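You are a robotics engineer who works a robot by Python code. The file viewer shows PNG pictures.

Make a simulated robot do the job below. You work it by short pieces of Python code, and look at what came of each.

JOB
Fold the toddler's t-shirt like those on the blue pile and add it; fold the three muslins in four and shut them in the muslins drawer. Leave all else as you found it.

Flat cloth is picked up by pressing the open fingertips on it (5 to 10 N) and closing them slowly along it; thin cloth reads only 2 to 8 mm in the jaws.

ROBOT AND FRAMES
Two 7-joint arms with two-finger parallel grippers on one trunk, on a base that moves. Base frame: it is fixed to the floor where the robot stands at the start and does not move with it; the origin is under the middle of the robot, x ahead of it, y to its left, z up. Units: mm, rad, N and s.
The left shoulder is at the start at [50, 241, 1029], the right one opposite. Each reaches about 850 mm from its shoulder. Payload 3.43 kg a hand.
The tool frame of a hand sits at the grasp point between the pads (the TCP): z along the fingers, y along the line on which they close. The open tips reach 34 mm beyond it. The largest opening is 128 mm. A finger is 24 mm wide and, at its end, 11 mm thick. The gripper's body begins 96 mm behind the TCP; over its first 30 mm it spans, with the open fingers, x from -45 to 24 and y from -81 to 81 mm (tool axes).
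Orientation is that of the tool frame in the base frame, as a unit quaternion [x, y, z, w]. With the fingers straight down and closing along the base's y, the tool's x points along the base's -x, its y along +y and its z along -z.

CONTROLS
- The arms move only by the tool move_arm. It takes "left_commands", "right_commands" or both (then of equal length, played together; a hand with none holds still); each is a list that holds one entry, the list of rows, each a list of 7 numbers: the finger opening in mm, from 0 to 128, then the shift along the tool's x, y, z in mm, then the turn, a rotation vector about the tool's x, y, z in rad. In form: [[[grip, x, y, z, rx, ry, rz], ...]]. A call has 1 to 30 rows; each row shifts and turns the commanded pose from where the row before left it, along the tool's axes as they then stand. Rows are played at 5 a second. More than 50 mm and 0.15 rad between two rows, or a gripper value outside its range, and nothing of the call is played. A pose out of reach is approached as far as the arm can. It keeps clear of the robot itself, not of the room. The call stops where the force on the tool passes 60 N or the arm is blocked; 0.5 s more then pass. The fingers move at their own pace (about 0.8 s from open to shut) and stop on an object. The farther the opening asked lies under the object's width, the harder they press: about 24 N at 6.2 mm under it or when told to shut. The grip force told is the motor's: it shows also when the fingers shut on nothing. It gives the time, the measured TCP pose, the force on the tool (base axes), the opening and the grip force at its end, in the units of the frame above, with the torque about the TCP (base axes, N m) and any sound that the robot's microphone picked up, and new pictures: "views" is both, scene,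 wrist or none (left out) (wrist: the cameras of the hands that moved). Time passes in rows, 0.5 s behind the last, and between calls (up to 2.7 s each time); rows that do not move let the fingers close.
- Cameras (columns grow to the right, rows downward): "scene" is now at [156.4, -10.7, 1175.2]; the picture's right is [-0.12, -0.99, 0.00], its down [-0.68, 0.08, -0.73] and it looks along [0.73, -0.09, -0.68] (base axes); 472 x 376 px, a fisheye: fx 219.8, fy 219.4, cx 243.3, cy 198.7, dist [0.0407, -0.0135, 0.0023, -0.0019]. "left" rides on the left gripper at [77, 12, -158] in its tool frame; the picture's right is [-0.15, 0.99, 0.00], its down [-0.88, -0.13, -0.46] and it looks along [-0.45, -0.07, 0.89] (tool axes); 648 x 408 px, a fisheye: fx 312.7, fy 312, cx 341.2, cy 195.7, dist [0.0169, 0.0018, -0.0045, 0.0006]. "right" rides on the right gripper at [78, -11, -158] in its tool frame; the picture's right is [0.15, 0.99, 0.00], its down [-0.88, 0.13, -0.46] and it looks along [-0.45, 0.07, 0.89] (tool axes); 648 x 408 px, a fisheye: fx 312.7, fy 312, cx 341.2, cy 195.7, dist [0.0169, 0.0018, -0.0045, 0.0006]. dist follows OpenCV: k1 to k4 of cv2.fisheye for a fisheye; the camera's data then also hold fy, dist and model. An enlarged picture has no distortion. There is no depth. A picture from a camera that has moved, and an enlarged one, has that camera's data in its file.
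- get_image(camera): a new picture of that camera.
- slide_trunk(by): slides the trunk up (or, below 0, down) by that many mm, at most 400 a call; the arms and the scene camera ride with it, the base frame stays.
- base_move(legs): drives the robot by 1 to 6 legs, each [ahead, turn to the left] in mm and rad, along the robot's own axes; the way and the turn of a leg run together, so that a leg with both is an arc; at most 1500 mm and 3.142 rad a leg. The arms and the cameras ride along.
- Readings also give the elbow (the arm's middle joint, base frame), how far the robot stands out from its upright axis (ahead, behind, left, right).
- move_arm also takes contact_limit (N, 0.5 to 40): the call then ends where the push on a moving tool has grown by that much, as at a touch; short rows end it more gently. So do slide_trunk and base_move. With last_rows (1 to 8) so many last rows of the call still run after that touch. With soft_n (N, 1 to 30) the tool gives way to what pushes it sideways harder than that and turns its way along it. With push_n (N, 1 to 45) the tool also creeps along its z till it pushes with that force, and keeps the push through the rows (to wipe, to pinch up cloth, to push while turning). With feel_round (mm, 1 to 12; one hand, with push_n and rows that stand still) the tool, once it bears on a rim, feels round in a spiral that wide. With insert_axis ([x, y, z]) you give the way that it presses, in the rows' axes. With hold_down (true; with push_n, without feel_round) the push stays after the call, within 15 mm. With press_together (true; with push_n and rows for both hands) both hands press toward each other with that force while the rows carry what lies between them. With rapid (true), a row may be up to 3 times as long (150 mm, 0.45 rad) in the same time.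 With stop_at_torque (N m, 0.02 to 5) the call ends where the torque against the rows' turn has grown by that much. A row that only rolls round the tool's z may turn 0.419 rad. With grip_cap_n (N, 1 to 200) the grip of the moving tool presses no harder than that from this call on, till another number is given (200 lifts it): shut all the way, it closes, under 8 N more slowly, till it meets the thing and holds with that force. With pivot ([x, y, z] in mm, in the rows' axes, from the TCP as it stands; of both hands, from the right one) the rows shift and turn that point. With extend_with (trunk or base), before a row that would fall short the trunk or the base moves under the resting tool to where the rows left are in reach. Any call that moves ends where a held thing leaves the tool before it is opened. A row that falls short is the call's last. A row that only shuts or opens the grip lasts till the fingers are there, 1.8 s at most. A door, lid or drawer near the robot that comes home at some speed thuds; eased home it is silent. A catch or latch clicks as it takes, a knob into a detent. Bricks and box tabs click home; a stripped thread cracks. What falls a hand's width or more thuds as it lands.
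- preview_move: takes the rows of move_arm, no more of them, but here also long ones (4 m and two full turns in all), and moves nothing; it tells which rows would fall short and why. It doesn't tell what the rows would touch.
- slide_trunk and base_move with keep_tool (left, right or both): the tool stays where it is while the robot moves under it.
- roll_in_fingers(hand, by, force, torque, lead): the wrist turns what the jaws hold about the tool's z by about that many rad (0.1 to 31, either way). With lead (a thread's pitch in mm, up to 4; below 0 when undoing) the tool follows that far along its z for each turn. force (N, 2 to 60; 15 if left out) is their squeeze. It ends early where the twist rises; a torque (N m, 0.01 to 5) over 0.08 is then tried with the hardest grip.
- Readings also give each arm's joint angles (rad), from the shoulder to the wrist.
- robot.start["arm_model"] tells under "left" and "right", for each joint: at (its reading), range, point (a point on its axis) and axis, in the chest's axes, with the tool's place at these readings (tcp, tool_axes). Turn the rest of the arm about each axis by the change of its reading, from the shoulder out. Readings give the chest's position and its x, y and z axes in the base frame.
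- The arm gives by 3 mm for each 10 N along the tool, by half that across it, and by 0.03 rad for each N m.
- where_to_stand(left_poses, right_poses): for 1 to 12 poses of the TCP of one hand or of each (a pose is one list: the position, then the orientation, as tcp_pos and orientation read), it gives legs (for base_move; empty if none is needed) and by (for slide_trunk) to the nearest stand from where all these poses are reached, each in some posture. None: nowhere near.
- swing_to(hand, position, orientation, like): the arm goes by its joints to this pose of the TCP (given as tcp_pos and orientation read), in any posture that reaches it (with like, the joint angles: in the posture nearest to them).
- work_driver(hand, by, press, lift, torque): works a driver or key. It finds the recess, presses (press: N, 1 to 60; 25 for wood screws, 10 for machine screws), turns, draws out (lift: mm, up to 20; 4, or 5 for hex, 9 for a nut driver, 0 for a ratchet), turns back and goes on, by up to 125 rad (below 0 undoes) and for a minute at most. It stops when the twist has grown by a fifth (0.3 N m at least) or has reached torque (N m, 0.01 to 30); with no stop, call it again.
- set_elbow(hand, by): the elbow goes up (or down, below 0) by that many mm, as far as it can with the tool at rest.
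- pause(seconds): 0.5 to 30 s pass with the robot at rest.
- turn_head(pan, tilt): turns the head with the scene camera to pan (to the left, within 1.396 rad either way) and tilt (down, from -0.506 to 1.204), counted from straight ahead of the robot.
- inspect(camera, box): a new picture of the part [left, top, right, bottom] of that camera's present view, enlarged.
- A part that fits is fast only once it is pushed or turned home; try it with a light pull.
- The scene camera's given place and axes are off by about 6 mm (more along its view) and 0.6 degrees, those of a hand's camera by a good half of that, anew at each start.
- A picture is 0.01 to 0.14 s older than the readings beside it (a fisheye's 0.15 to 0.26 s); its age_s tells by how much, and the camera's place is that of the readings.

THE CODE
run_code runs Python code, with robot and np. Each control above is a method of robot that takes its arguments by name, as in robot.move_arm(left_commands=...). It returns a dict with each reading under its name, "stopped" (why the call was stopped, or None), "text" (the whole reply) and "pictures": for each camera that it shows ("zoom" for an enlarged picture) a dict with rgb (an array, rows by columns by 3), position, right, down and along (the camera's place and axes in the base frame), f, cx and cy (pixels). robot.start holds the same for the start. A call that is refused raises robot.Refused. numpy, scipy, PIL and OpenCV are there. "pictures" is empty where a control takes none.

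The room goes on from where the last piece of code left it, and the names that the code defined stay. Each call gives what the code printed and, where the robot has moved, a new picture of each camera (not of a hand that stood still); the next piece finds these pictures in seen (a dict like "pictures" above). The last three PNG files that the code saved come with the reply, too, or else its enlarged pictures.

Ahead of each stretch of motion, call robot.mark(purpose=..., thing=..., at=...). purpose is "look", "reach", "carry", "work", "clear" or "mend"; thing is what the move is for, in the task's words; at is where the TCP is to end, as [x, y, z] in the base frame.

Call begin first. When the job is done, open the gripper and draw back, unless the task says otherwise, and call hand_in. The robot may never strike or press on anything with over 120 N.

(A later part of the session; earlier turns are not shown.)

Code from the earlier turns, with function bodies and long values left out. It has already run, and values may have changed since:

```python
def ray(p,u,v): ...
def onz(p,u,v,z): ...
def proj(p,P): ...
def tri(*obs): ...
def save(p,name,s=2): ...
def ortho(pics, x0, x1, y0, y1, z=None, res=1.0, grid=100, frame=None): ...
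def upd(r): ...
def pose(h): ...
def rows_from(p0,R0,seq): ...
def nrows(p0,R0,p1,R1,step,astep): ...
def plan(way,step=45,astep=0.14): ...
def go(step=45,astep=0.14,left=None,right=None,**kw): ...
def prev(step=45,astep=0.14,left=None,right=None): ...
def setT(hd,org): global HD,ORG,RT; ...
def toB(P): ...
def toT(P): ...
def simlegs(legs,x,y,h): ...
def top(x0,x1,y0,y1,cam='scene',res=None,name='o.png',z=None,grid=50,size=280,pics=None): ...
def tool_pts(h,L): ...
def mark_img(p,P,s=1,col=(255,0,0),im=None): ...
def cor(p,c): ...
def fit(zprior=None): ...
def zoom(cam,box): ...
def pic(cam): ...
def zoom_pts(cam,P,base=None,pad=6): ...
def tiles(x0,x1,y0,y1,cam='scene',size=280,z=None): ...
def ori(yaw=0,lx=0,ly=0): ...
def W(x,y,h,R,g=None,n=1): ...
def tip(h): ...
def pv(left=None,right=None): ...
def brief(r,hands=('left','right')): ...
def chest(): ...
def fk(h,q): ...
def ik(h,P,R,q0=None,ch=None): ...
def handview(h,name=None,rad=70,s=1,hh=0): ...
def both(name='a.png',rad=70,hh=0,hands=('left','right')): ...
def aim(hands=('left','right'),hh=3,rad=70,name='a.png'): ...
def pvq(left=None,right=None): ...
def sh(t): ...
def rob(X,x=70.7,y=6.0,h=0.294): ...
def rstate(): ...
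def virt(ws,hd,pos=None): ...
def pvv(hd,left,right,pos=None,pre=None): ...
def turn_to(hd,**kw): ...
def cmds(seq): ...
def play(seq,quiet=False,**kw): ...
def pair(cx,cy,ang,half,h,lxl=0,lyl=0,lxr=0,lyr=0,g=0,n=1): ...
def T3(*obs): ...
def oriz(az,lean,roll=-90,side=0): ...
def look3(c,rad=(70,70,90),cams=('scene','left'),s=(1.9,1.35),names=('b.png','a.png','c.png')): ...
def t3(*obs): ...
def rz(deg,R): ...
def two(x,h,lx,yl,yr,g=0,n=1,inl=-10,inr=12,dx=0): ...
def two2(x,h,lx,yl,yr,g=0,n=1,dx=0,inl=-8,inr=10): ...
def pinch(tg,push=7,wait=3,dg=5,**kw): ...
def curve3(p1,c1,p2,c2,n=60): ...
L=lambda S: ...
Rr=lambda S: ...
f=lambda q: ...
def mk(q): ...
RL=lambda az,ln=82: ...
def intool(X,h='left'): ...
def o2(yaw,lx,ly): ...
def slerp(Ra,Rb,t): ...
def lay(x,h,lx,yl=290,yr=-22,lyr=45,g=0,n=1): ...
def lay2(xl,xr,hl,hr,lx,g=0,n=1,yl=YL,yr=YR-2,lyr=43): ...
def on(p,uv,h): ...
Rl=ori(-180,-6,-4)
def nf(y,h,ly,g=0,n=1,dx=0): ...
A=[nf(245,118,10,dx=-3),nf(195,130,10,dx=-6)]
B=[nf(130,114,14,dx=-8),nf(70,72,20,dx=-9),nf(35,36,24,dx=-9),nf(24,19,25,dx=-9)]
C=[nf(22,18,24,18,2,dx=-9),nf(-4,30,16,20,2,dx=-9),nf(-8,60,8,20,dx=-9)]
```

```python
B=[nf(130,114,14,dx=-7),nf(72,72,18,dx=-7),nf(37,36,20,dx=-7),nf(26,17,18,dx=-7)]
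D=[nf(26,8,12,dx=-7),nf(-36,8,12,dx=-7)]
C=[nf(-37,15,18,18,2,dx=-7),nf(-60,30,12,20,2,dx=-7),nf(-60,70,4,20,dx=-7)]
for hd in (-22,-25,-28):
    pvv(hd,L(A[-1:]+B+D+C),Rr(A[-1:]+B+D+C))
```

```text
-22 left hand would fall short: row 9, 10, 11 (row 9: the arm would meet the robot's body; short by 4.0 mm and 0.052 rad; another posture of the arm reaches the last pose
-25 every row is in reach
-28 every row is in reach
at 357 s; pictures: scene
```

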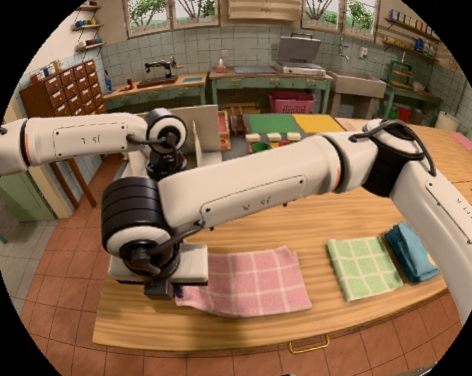

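```python
robot.mark(purpose='work',thing='pink muslin',at=list(map(float,B[-1][0][0])))
r=go(left=L(A),right=Rr(A),step=35)
if not r['stopped']:
    r=turn_to(-27,keep_tool='both')
    t=sh(pvq(left=L(B+D+C),right=Rr(B+D+C))); print(t)
    top(20,300,-100,300,cam='right',name='a.png',res=0.45)
    ps=look3((200,195,110),rad=(55,50,50),cams=('right','left'),names=('b.png','c.png'))
```

```text
t=358.5 stopped=None
  left tip=[194.6 196.4 131.2] F=[0.2 0.4 0.6] w=2.4 gf=23.9 q=[ 1.92  0.04 -1.9   1.34 -1.12  1.56  1.18]
  right tip=[ 92.1 193.3 129.6] F=[-1.3  0.  -0.6] w=3.4 gf=24.2 q=[ 1.64  0.37 -1.48  2.17 -1.67  1.49  1.82]
turn None [-249.   182.4  -26.1]
every row is in reach
at 363 s; pictures: scene, right, left, a.png, b.png, c.png
```

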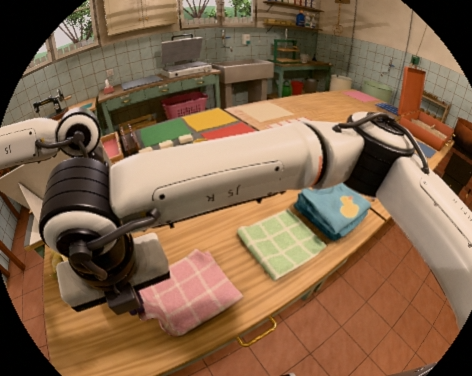

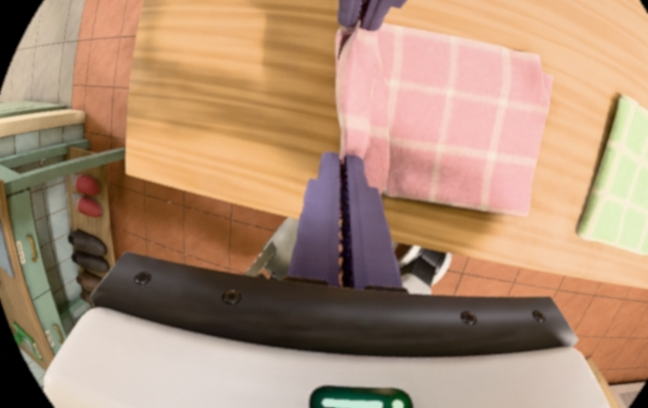

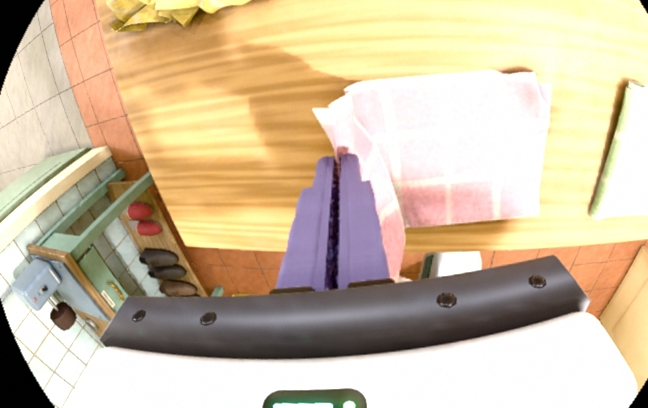

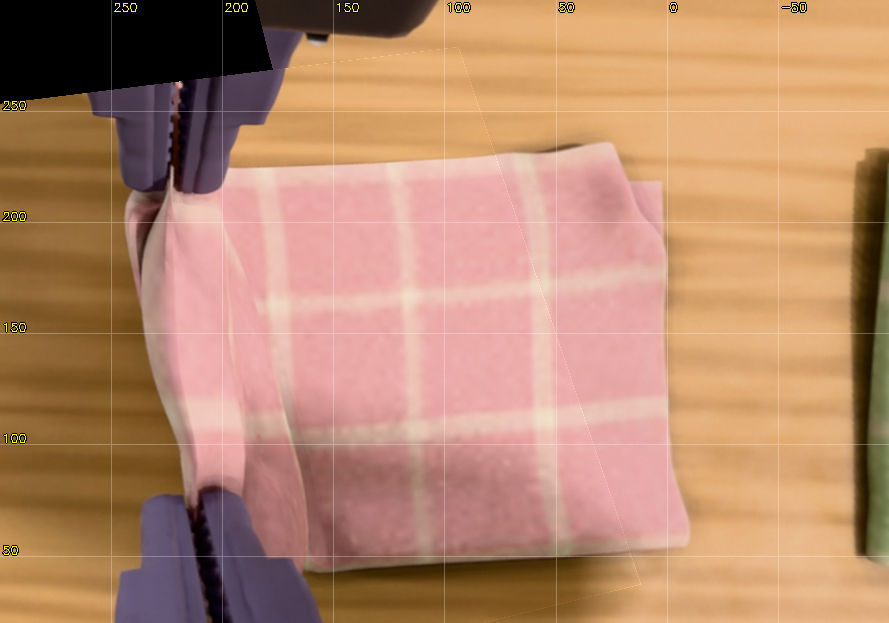

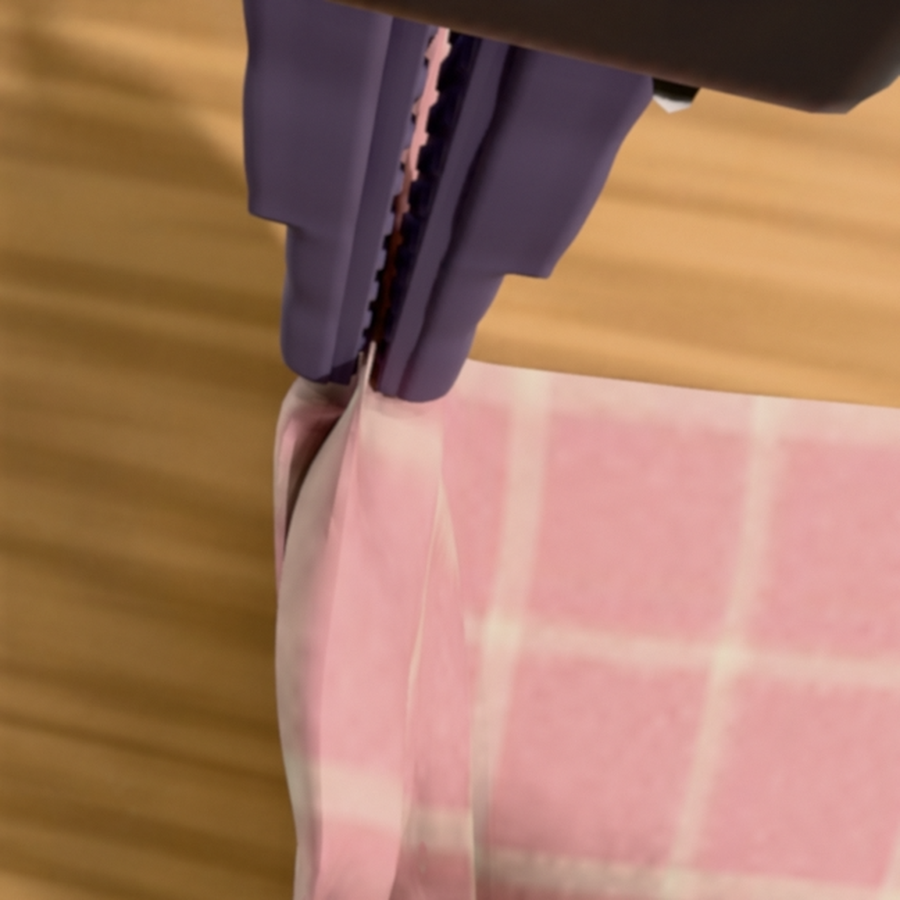

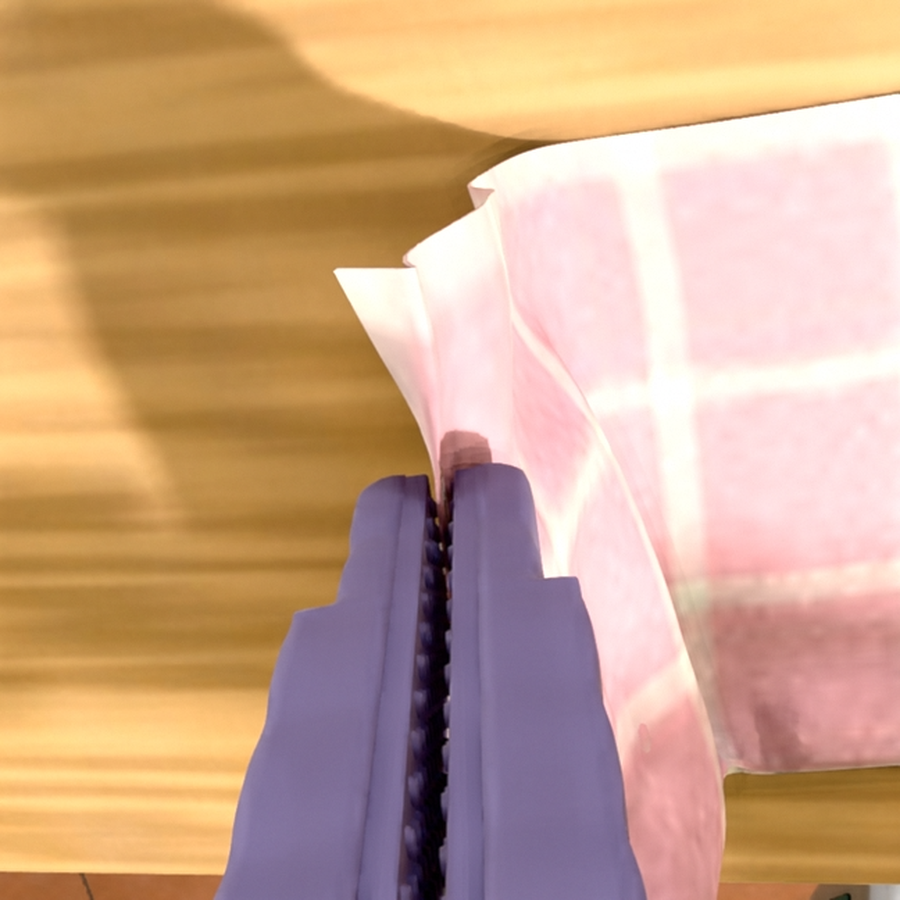

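```python
B=[nf(135,114,14,dx=-8),nf(75,72,18,dx=-8),nf(38,36,20,dx=-7),nf(26,18,18,dx=-7)]
r=go(left=L(B),right=Rr(B),step=25)
both(rad=90,hh=10)
top(0,300,-100,250,name='b.png')
```

```text
t=365.9 stopped=None
  left tip=[195.1  27.2  17.7] F=[ 0.4  0.8 -0.1] w=2.4 gf=24.4 q=[ 1.7  -0.01 -2.08  1.09 -1.14  1.51  1.44]
  right tip=[89.4 24.8 17.5] F=[ 0.3 -0.9  0.5] w=3.2 gf=23.8 q=[ 1.34  0.54 -1.58  2.01 -1.79  1.18  1.02]
at 366 s; pictures: scene, right, left, a.png, b.png
```

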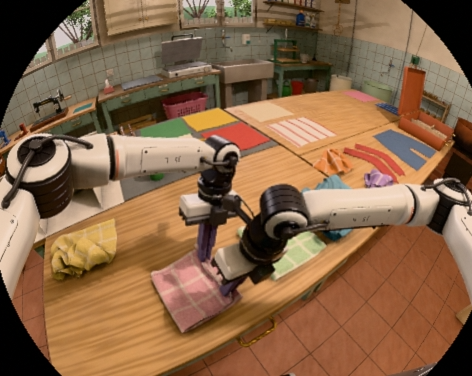

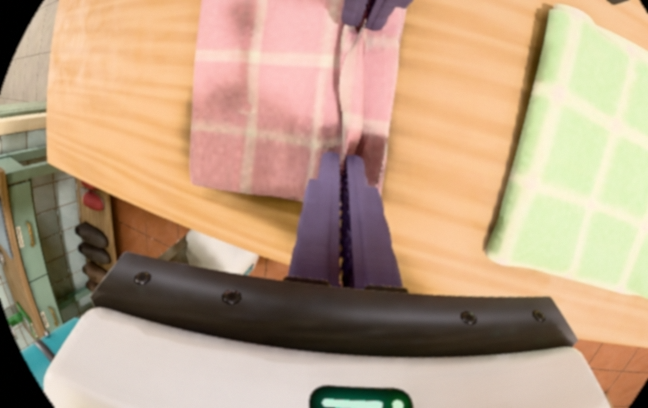

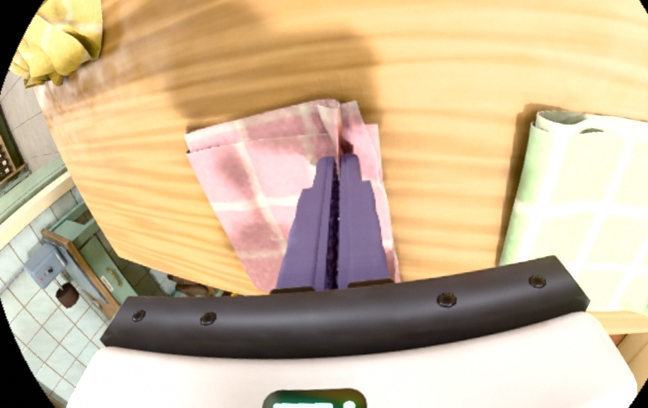

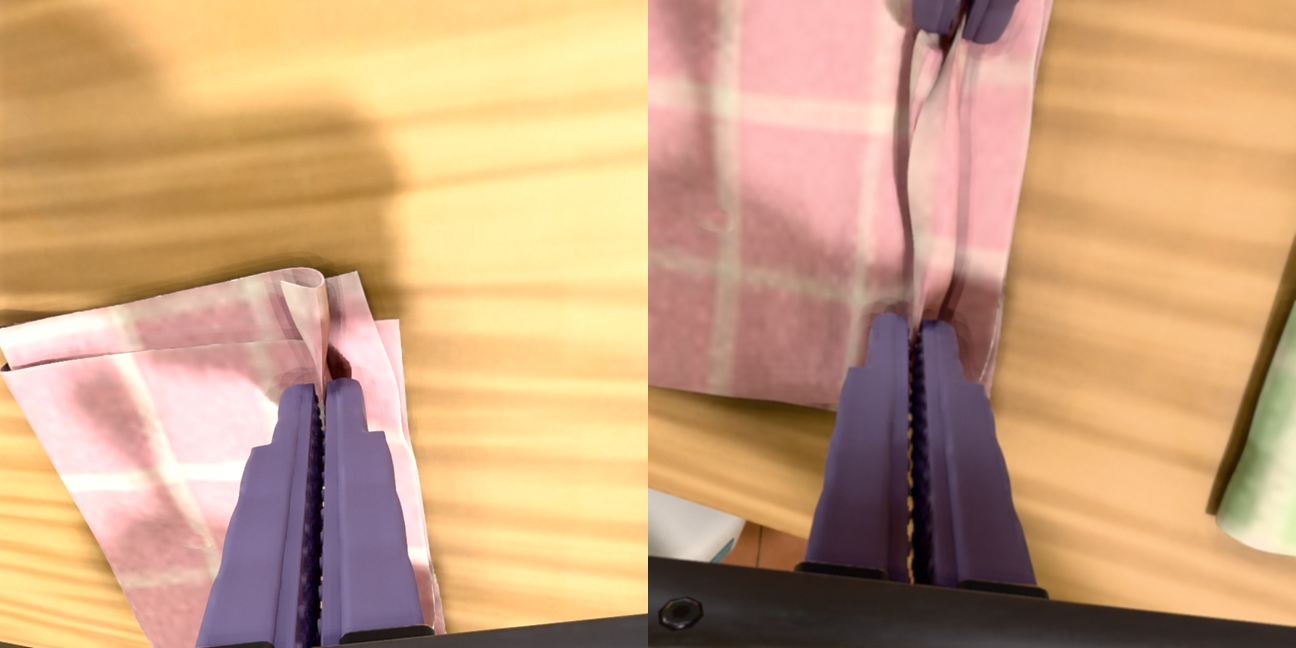

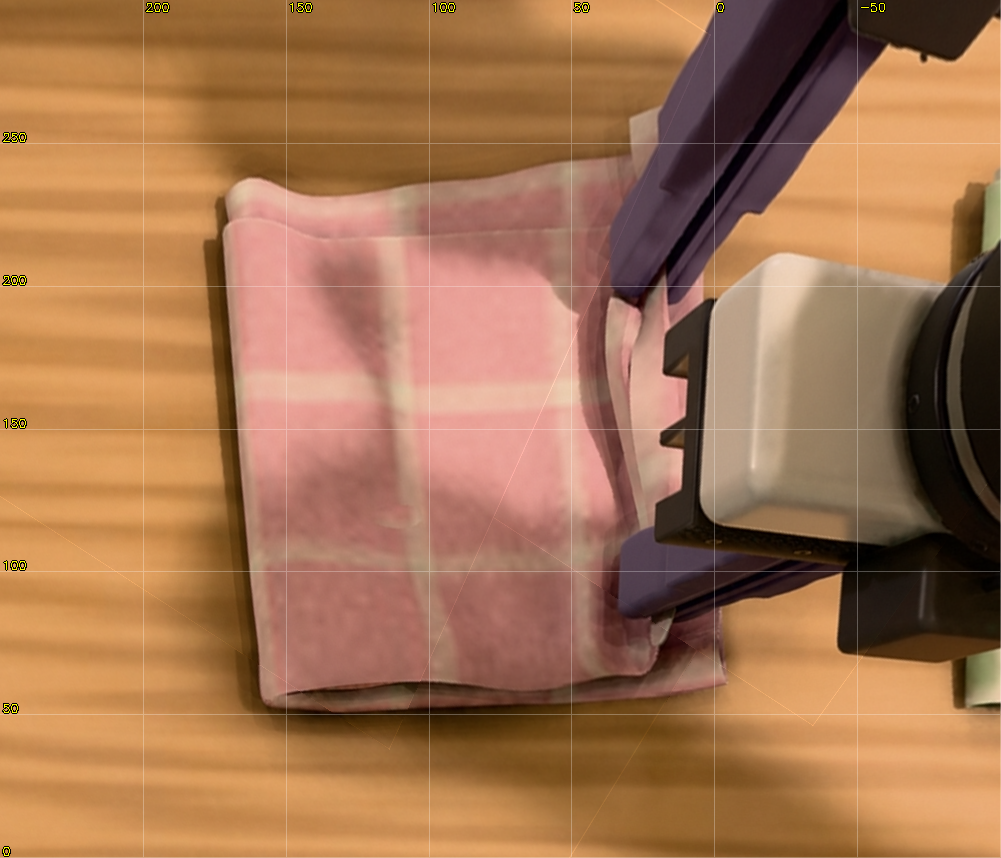

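```python
C=[nf(20,16,12,22,1,dx=-7),nf(12,15,4,34,2,dx=-7),nf(-5,13,-8,28,3,dx=-7)]
print(sh(pvq(left=L(C+[nf(-48,6,-8,28,dx=-7)]),right=Rr(C+[nf(-48,6,-8,28,dx=-7)]))))
r=go(left=L(C),right=Rr(C),step=25)
both(rad=80,hh=5)
top(0,300,-100,250,name='b.png')
```

```text
every row is in reach
t=367.5 stopped=None
  left tip=[192.9  -4.7  12.8] F=[-0.2 -0.4 -0.3] w=27.9 gf=0.2 q=[ 1.74  0.3  -2.03  1.5  -1.24  1.05  1.52]
  right tip=[86.  -9.  15.4] F=[ 0.1 -0.3 -0.9] w=28.1 gf=0.1 q=[ 1.5   0.27 -1.73  1.99 -1.91  1.52  1.3 ]
at 368 s; pictures: scene, right, left, a.png, b.png
```

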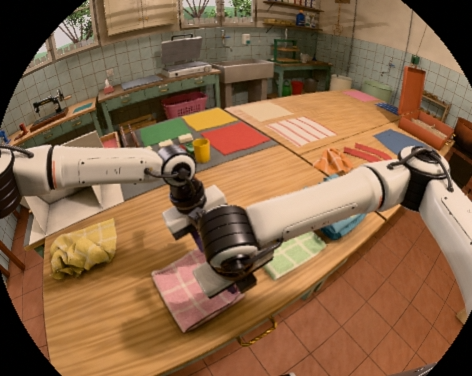

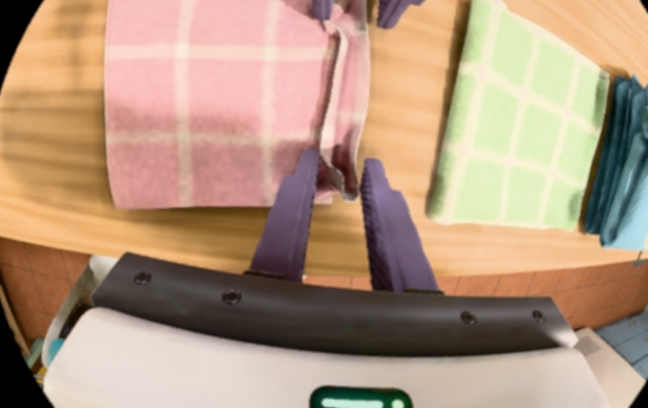

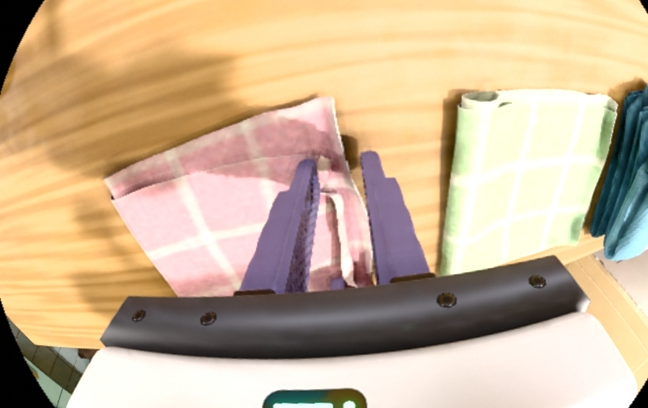

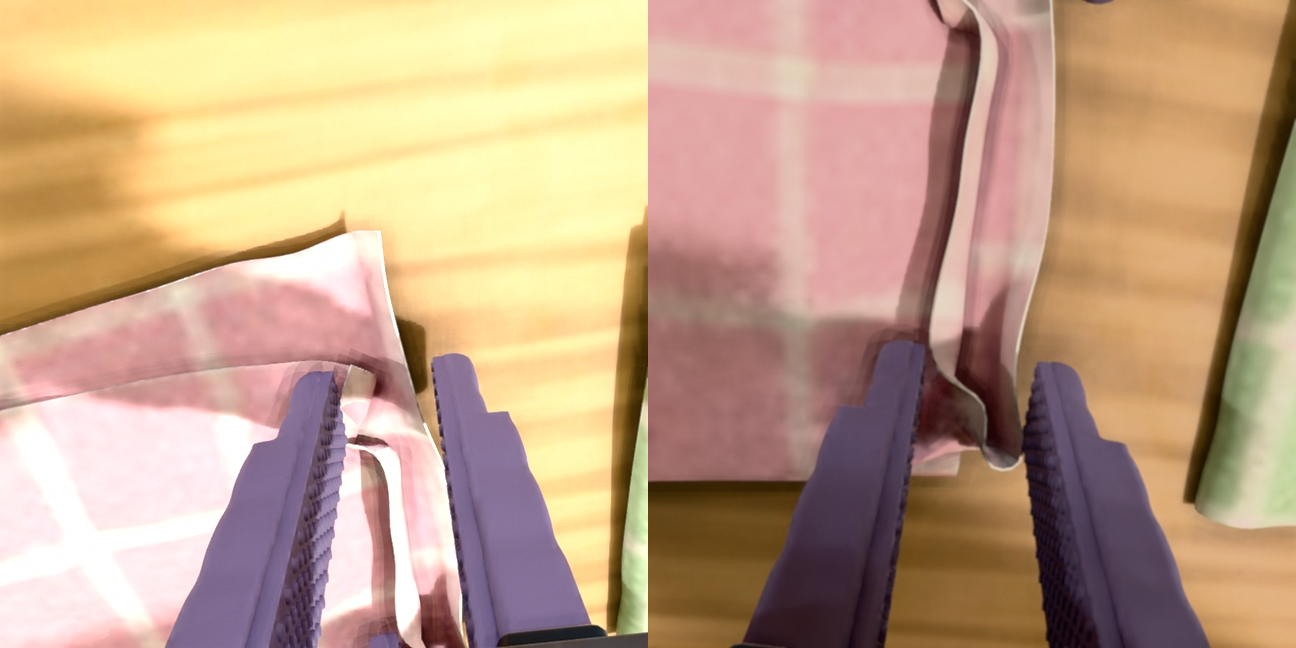

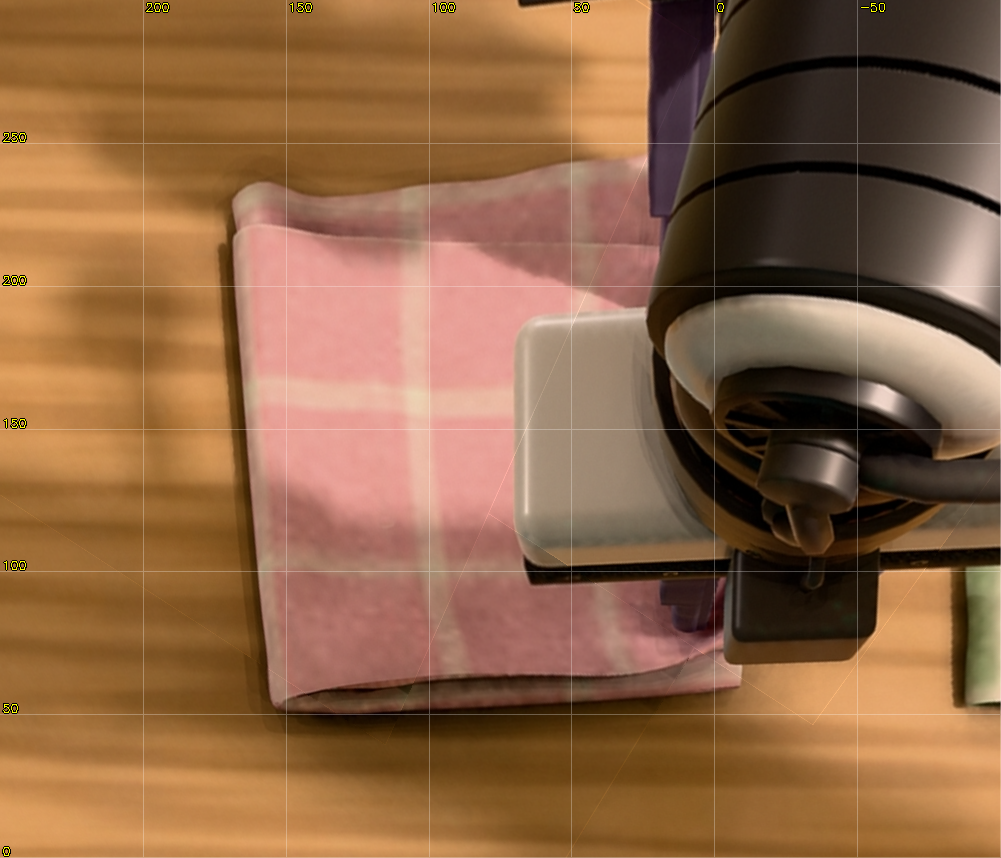

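```python
D=[nf(-7,7,-8,28,1,dx=-7),nf(-7,7,-8,28,3,dx=-7),nf(-47,7,-8,28,5,dx=-7)]
robot.mark(purpose='carry',thing='pink muslin',at=list(map(float,D[-1][0][0])))
r=go(left=L(D),right=Rr(D),push_n=4)
both(rad=80,hh=5)
top(0,300,-100,250,name='b.png')
```

```text
t=369.8 stopped=None
  left tip=[195.3 -43.5   6.4] F=[0.2 0.5 0.9] w=27.9 gf=0.2 q=[ 1.69  0.18 -2.    1.32 -1.22  1.08  1.48]
  right tip=[ 90.2 -49.9   9.6] F=[-1.  -0.6  1.3] w=28.1 gf=0.2 q=[ 1.5   0.4  -1.75  2.01 -1.94  1.47  1.21]
at 370 s; pictures: scene, right, left, a.png, b.png
```

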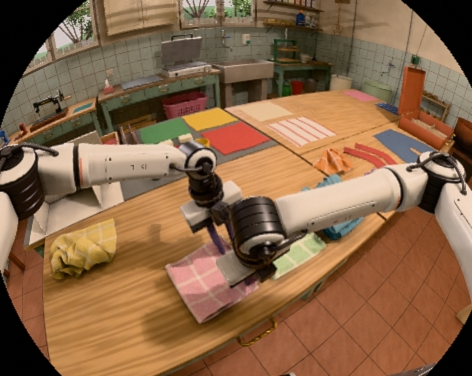

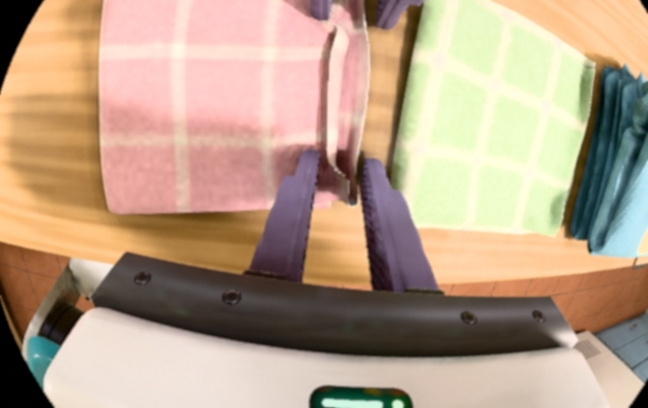

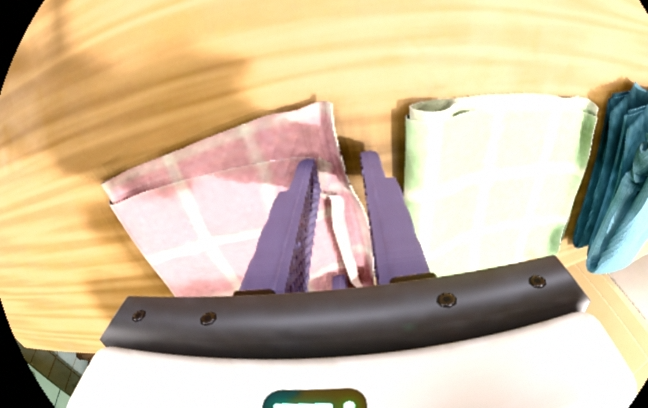

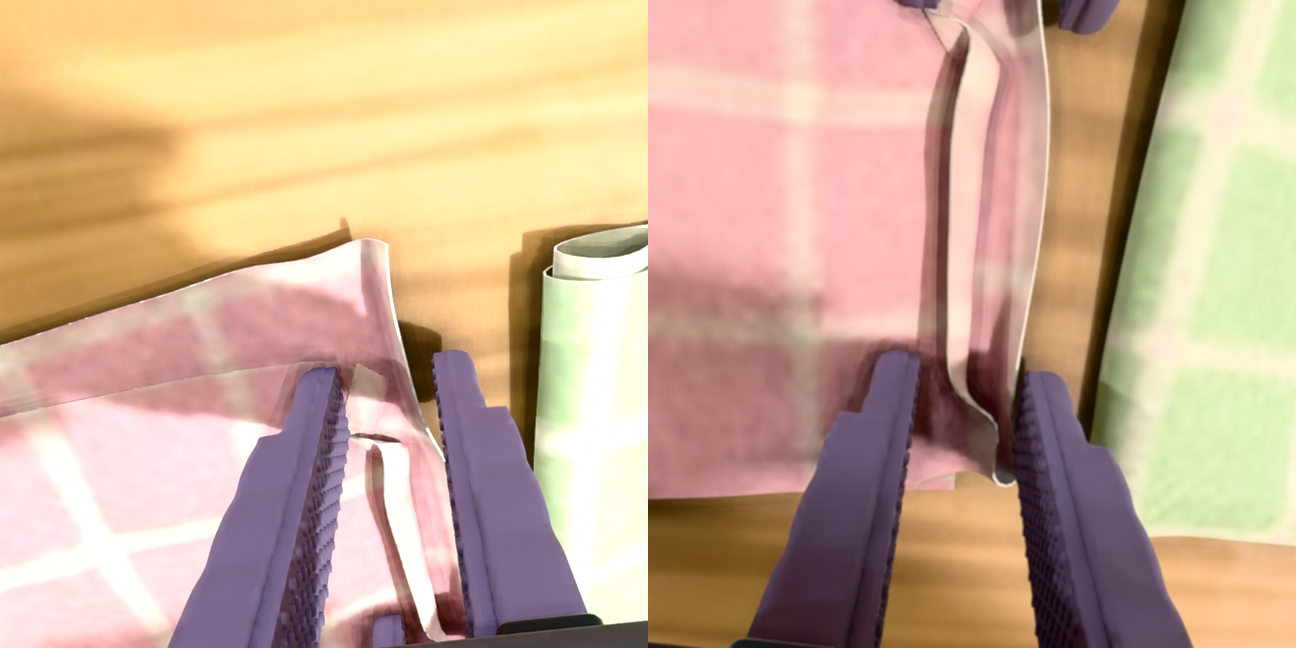

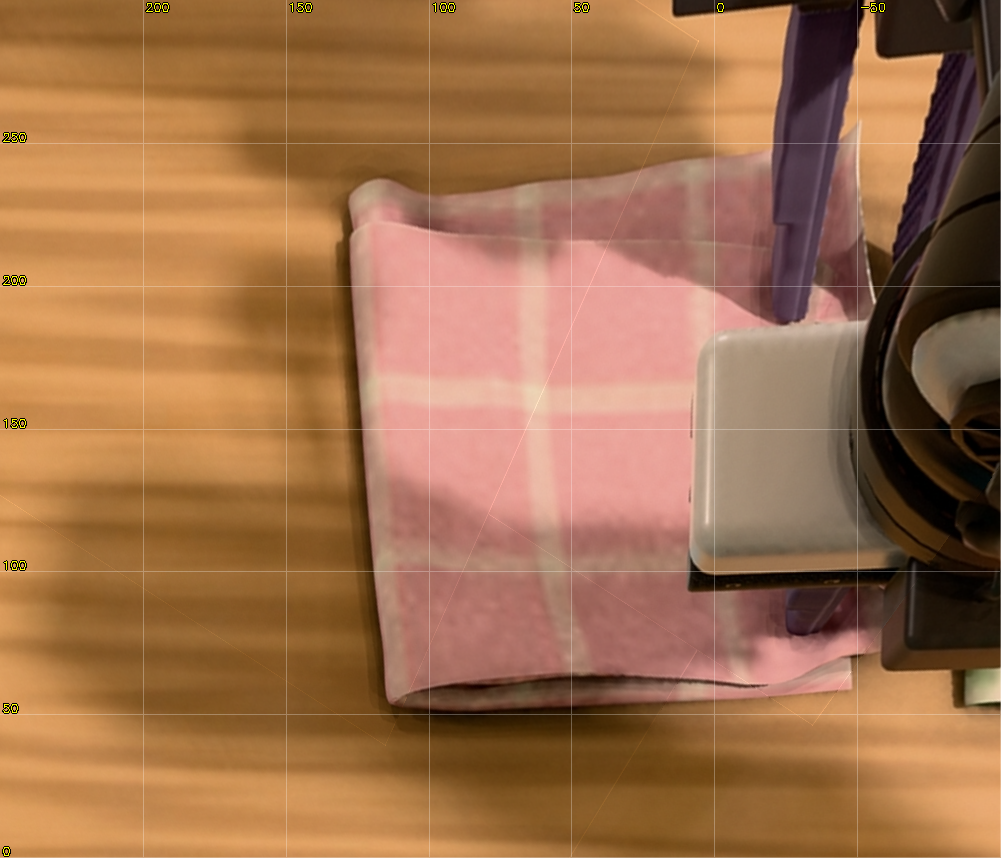

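```python
C=[nf(-49,17,-6,24,1,dx=-7),nf(-62,30,-4,24,2,dx=-7),nf(-50,90,0,30,dx=-7)]
robot.mark(purpose='clear',thing='pink muslin',at=list(map(float,C[-1][0][0])))
r=go(left=L(C),right=Rr(C),step=30)
both(rad=130,hh=5,name='c.png')
ps=look3((420,365,20),rad=(100,135,20),cams=('scene','left'))
```

```text
t=371.8 stopped=None
  left tip=[193.7 -46.   93.1] F=[ 0.5  0.1 -0.1] w=29.6 gf=0.1 q=[ 1.81  0.07 -1.94  1.19 -1.11  1.35  1.47]
  right tip=[ 85.4 -50.5  92.7] F=[-0.1  0.1 -0.4] w=30.0 gf=0.1 q=[ 1.59  0.53 -1.58  2.06 -1.71  1.49  1.08]
at 372 s; pictures: scene, right, left, c.png, b.png, a.png
```

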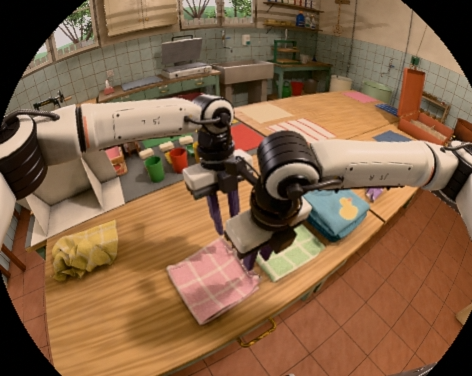

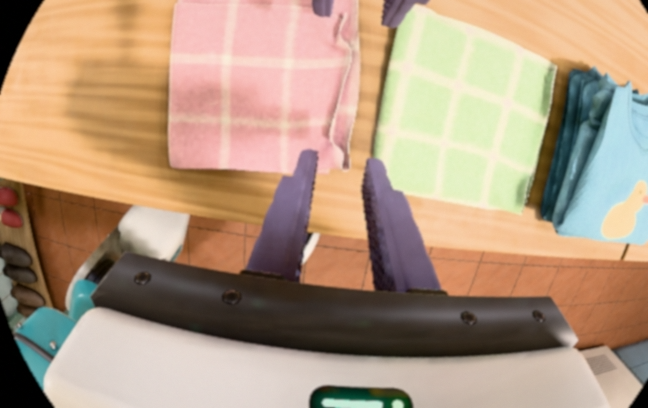

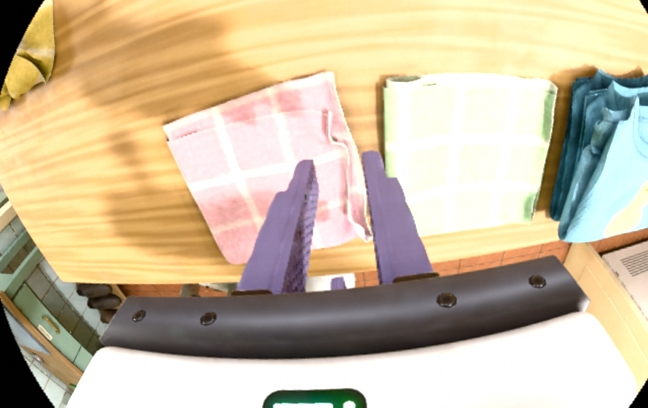

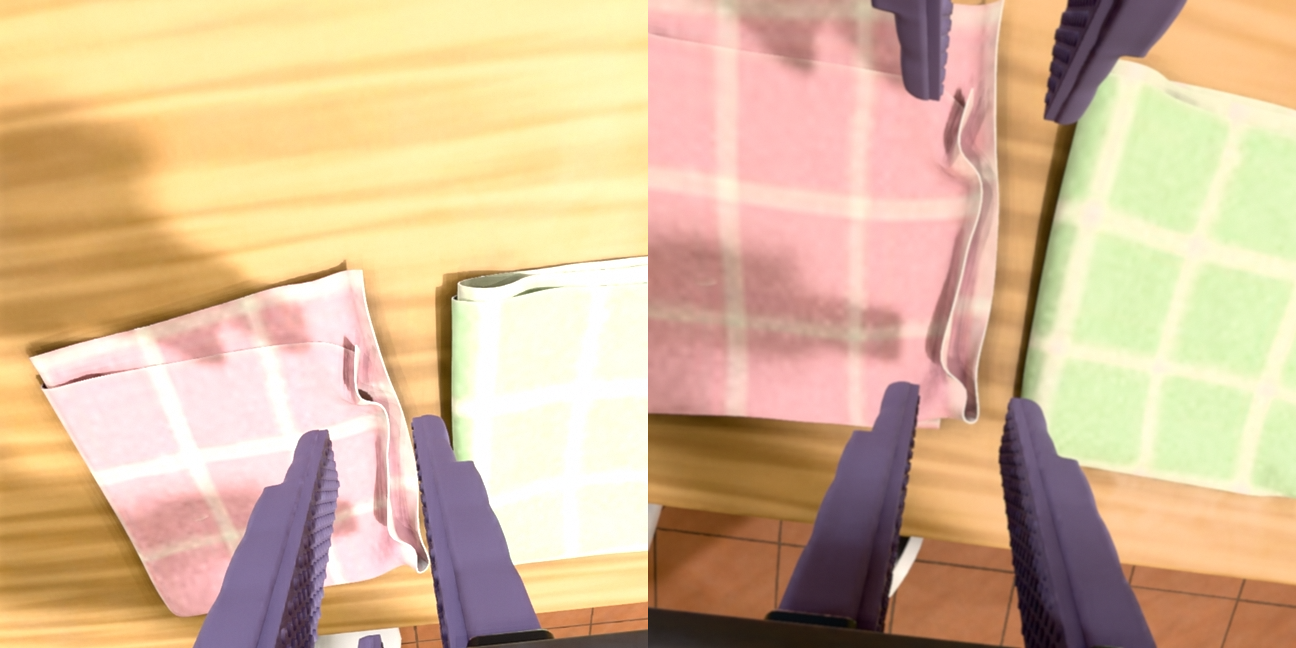

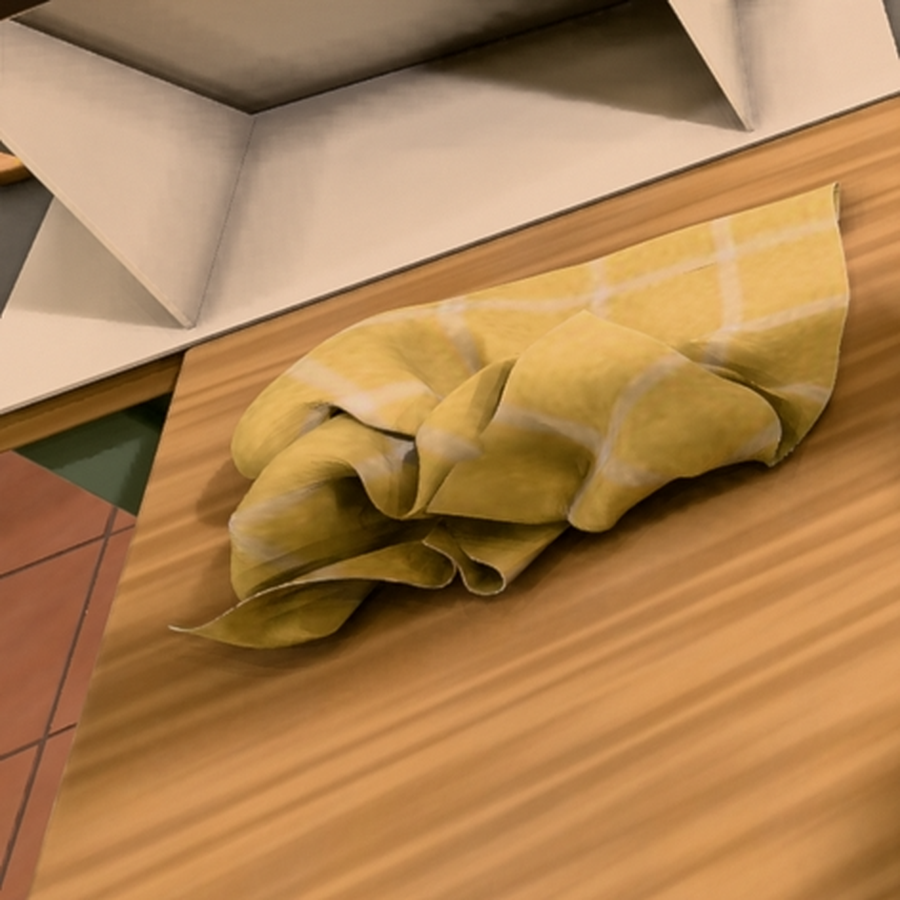

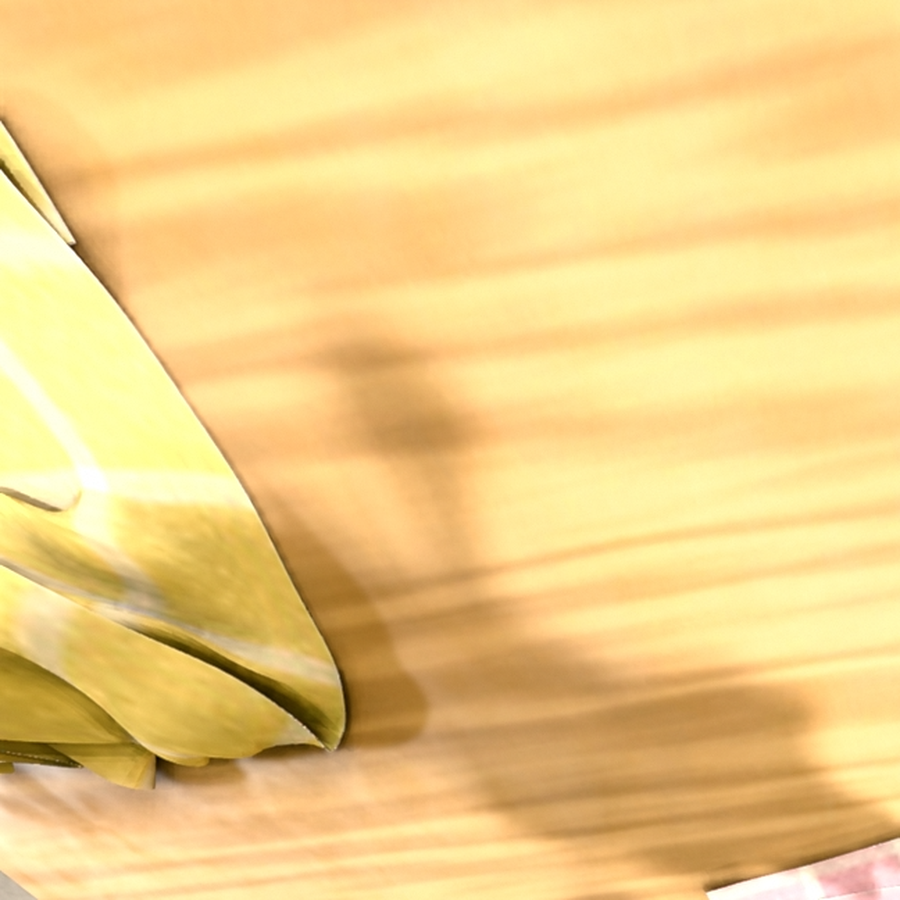

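```python
Lw=[W(290,420,150,ori(-170,28,0),40)]; Rw=[W(270,170,150,ori(-165,28,8),40)]
robot.mark(purpose='reach',thing='yellow muslin',at=list(map(float,Lw[0][0])))
r=turn_to(10)
t=sh(pvq(left=Lw,right=Rw)); print(t)
if 'every' in t and not r['stopped']:
    r=go(left=Lw,right=Rw)
    ps=look3((420,365,20),rad=(100,135,20),cams=('scene','left','right'))
```

```text
turn None [-248.8  180.3   11.5]
every row is in reach
t=376.4 stopped=None
  left tip=[288.6 417.  149.8] F=[ 0.2 -0.4  0.1] w=39.7 gf=0.2 q=[ 2.04  0.59 -2.06  1.8  -1.68  1.    1.24]
  right tip=[272.  169.9 148.2] F=[ 0.5 -0.3  0.4] w=39.9 gf=0.0 q=[ 1.64  0.65 -1.55  2.05 -1.98  1.48  1.35]
at 376 s; pictures: scene, right, left, b.png, a.png, c.png
```

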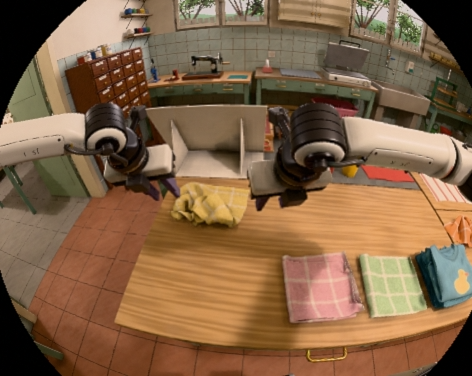

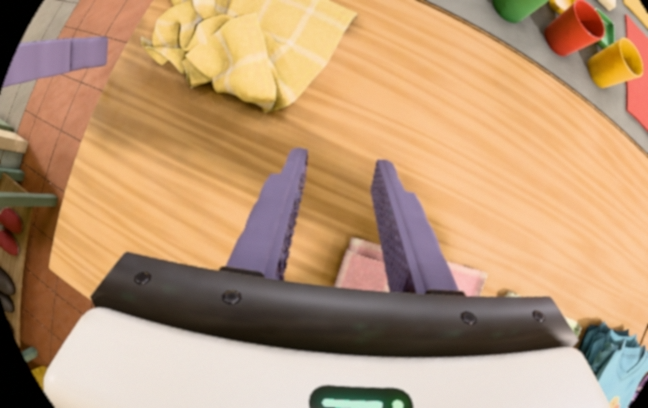

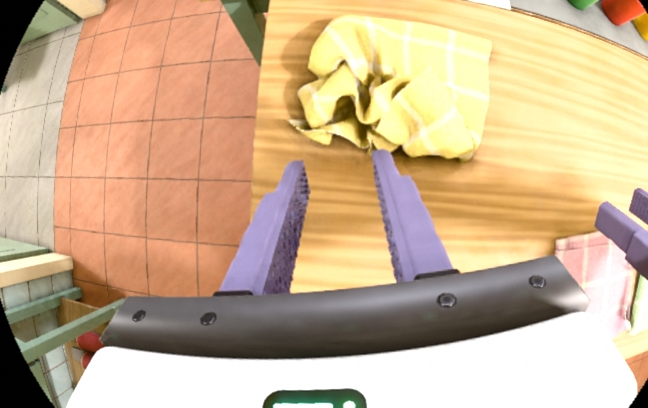

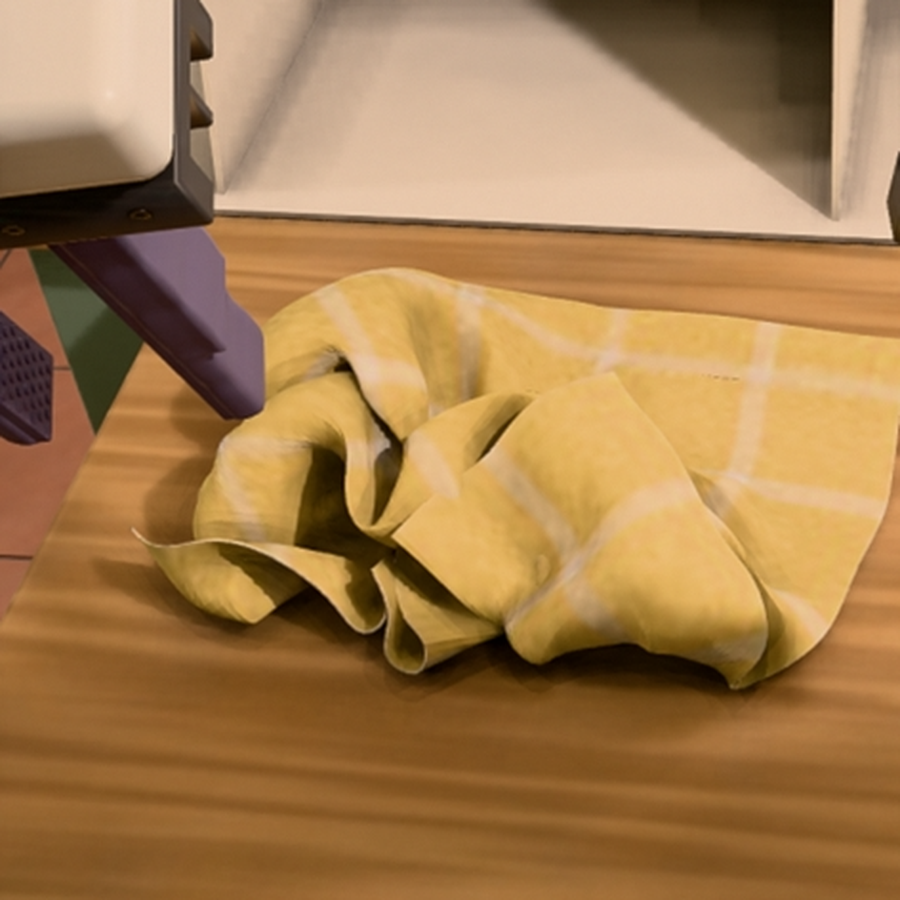

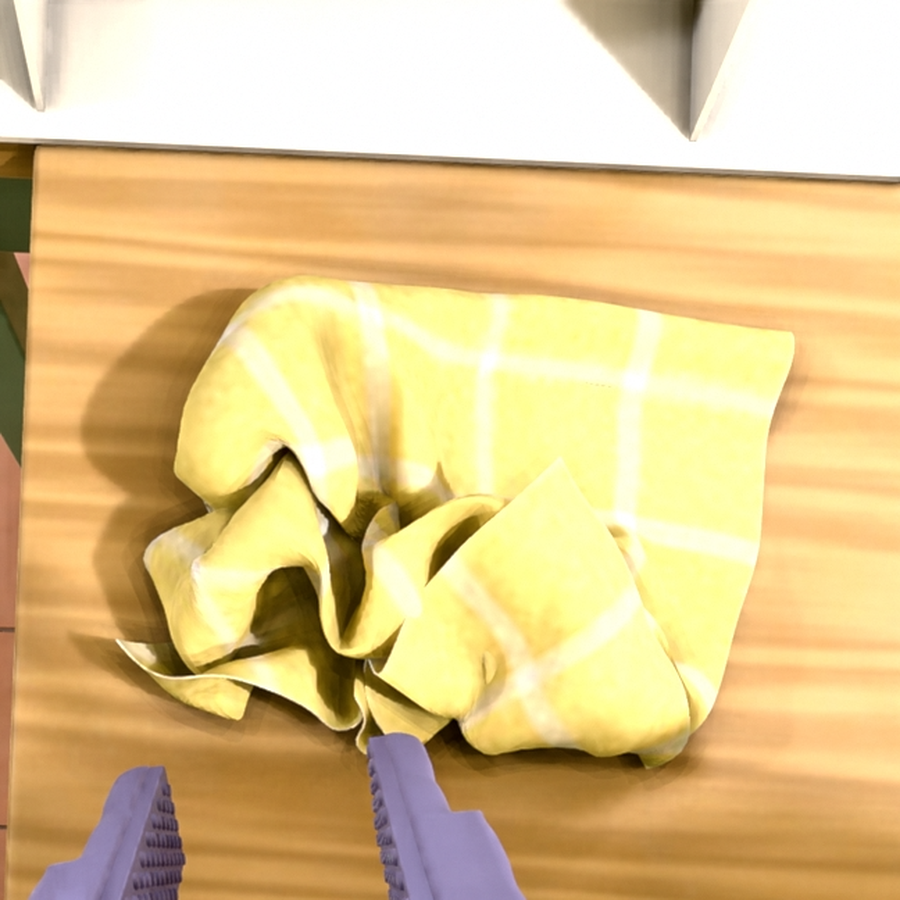

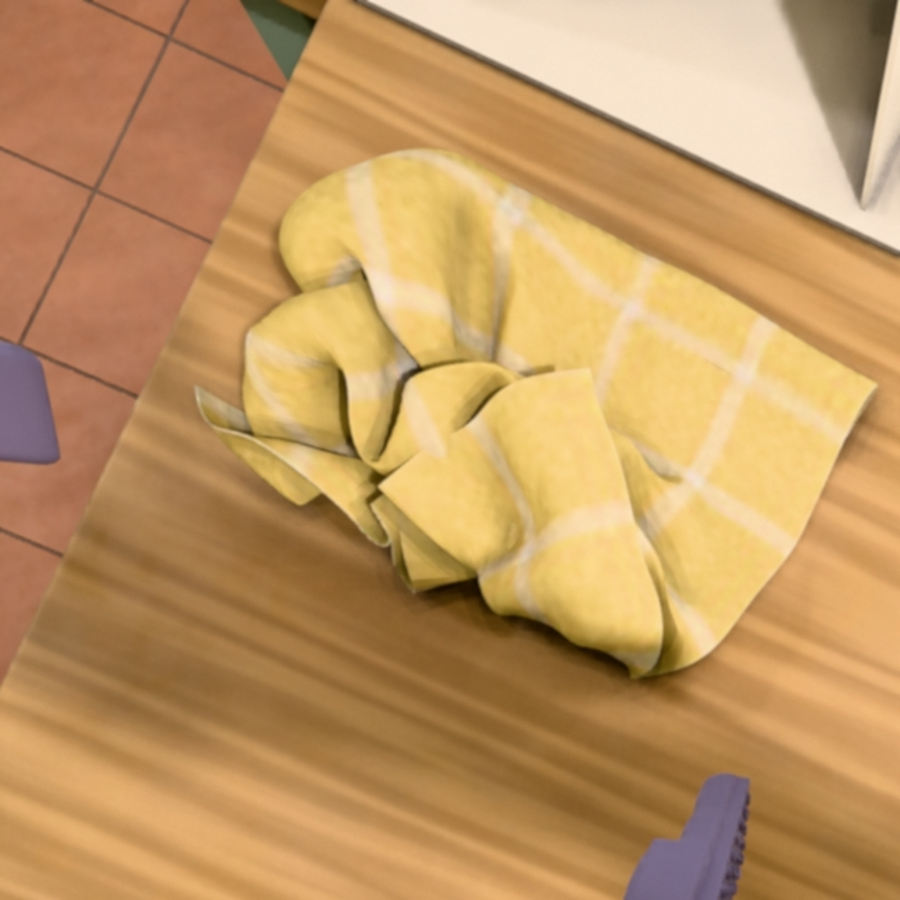

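```python
S,Lc,Rc=ps
pts={'c2':((613,372),(560,458),(590,368)),'b stripe':((485,457),(447,562),(472,422)),'b fold':((392,535),(378,672),(378,486)),
'a stripe':((692,485),(640,600),(633,512)),'cross':((570,562),(527,683),(525,552)),'c3':((133,528),(117,640),(195,386)),'c3 low':((252,623),(240,719),(302,505)),
'under cross':((738,482),(625,530),(690,478)),'far cross':((610,357),(488,360),(635,305))}
for k_,(a,b,c) in pts.items(): print(k_,t3((S,*a),(Lc,*b),(Rc,*c)))
ps3=look3((360,470,20),rad=(35,40,20),cams=('scene','left','right'))
```

```text
c2 (array([414.3, 323.9,  51.9]), array([0.8, 1.4, 0.7]))
b stripe (array([379.2, 360.5,  44.7]), array([0.5, 0.3, 0.3]))
b fold (array([340.8, 382.5,  45.4]), array([0.6, 0.4, 0.6]))
a stripe (array([371.7, 291.3,  41.7]), array([1.5, 2.4, 1.8]))
cross (array([342.7, 327.5,  33.6]), array([1.4, 1.7, 1.1]))
c3 (array([353.3, 473.9,  30.1]), array([0.4, 0.5, 0.2]))
c3 low (array([329.7, 430.2,  13. ]), array([0.8, 0.6, 0.8]))
under cross (array([409.1, 284.3,   8.6]), array([1.3, 2.4, 2.1]))
far cross (array([473.3, 338.6,   7.3]), array([0.4, 2.2, 1.8]))
at 376 s; pictures: b.png, a.png, c.png
```

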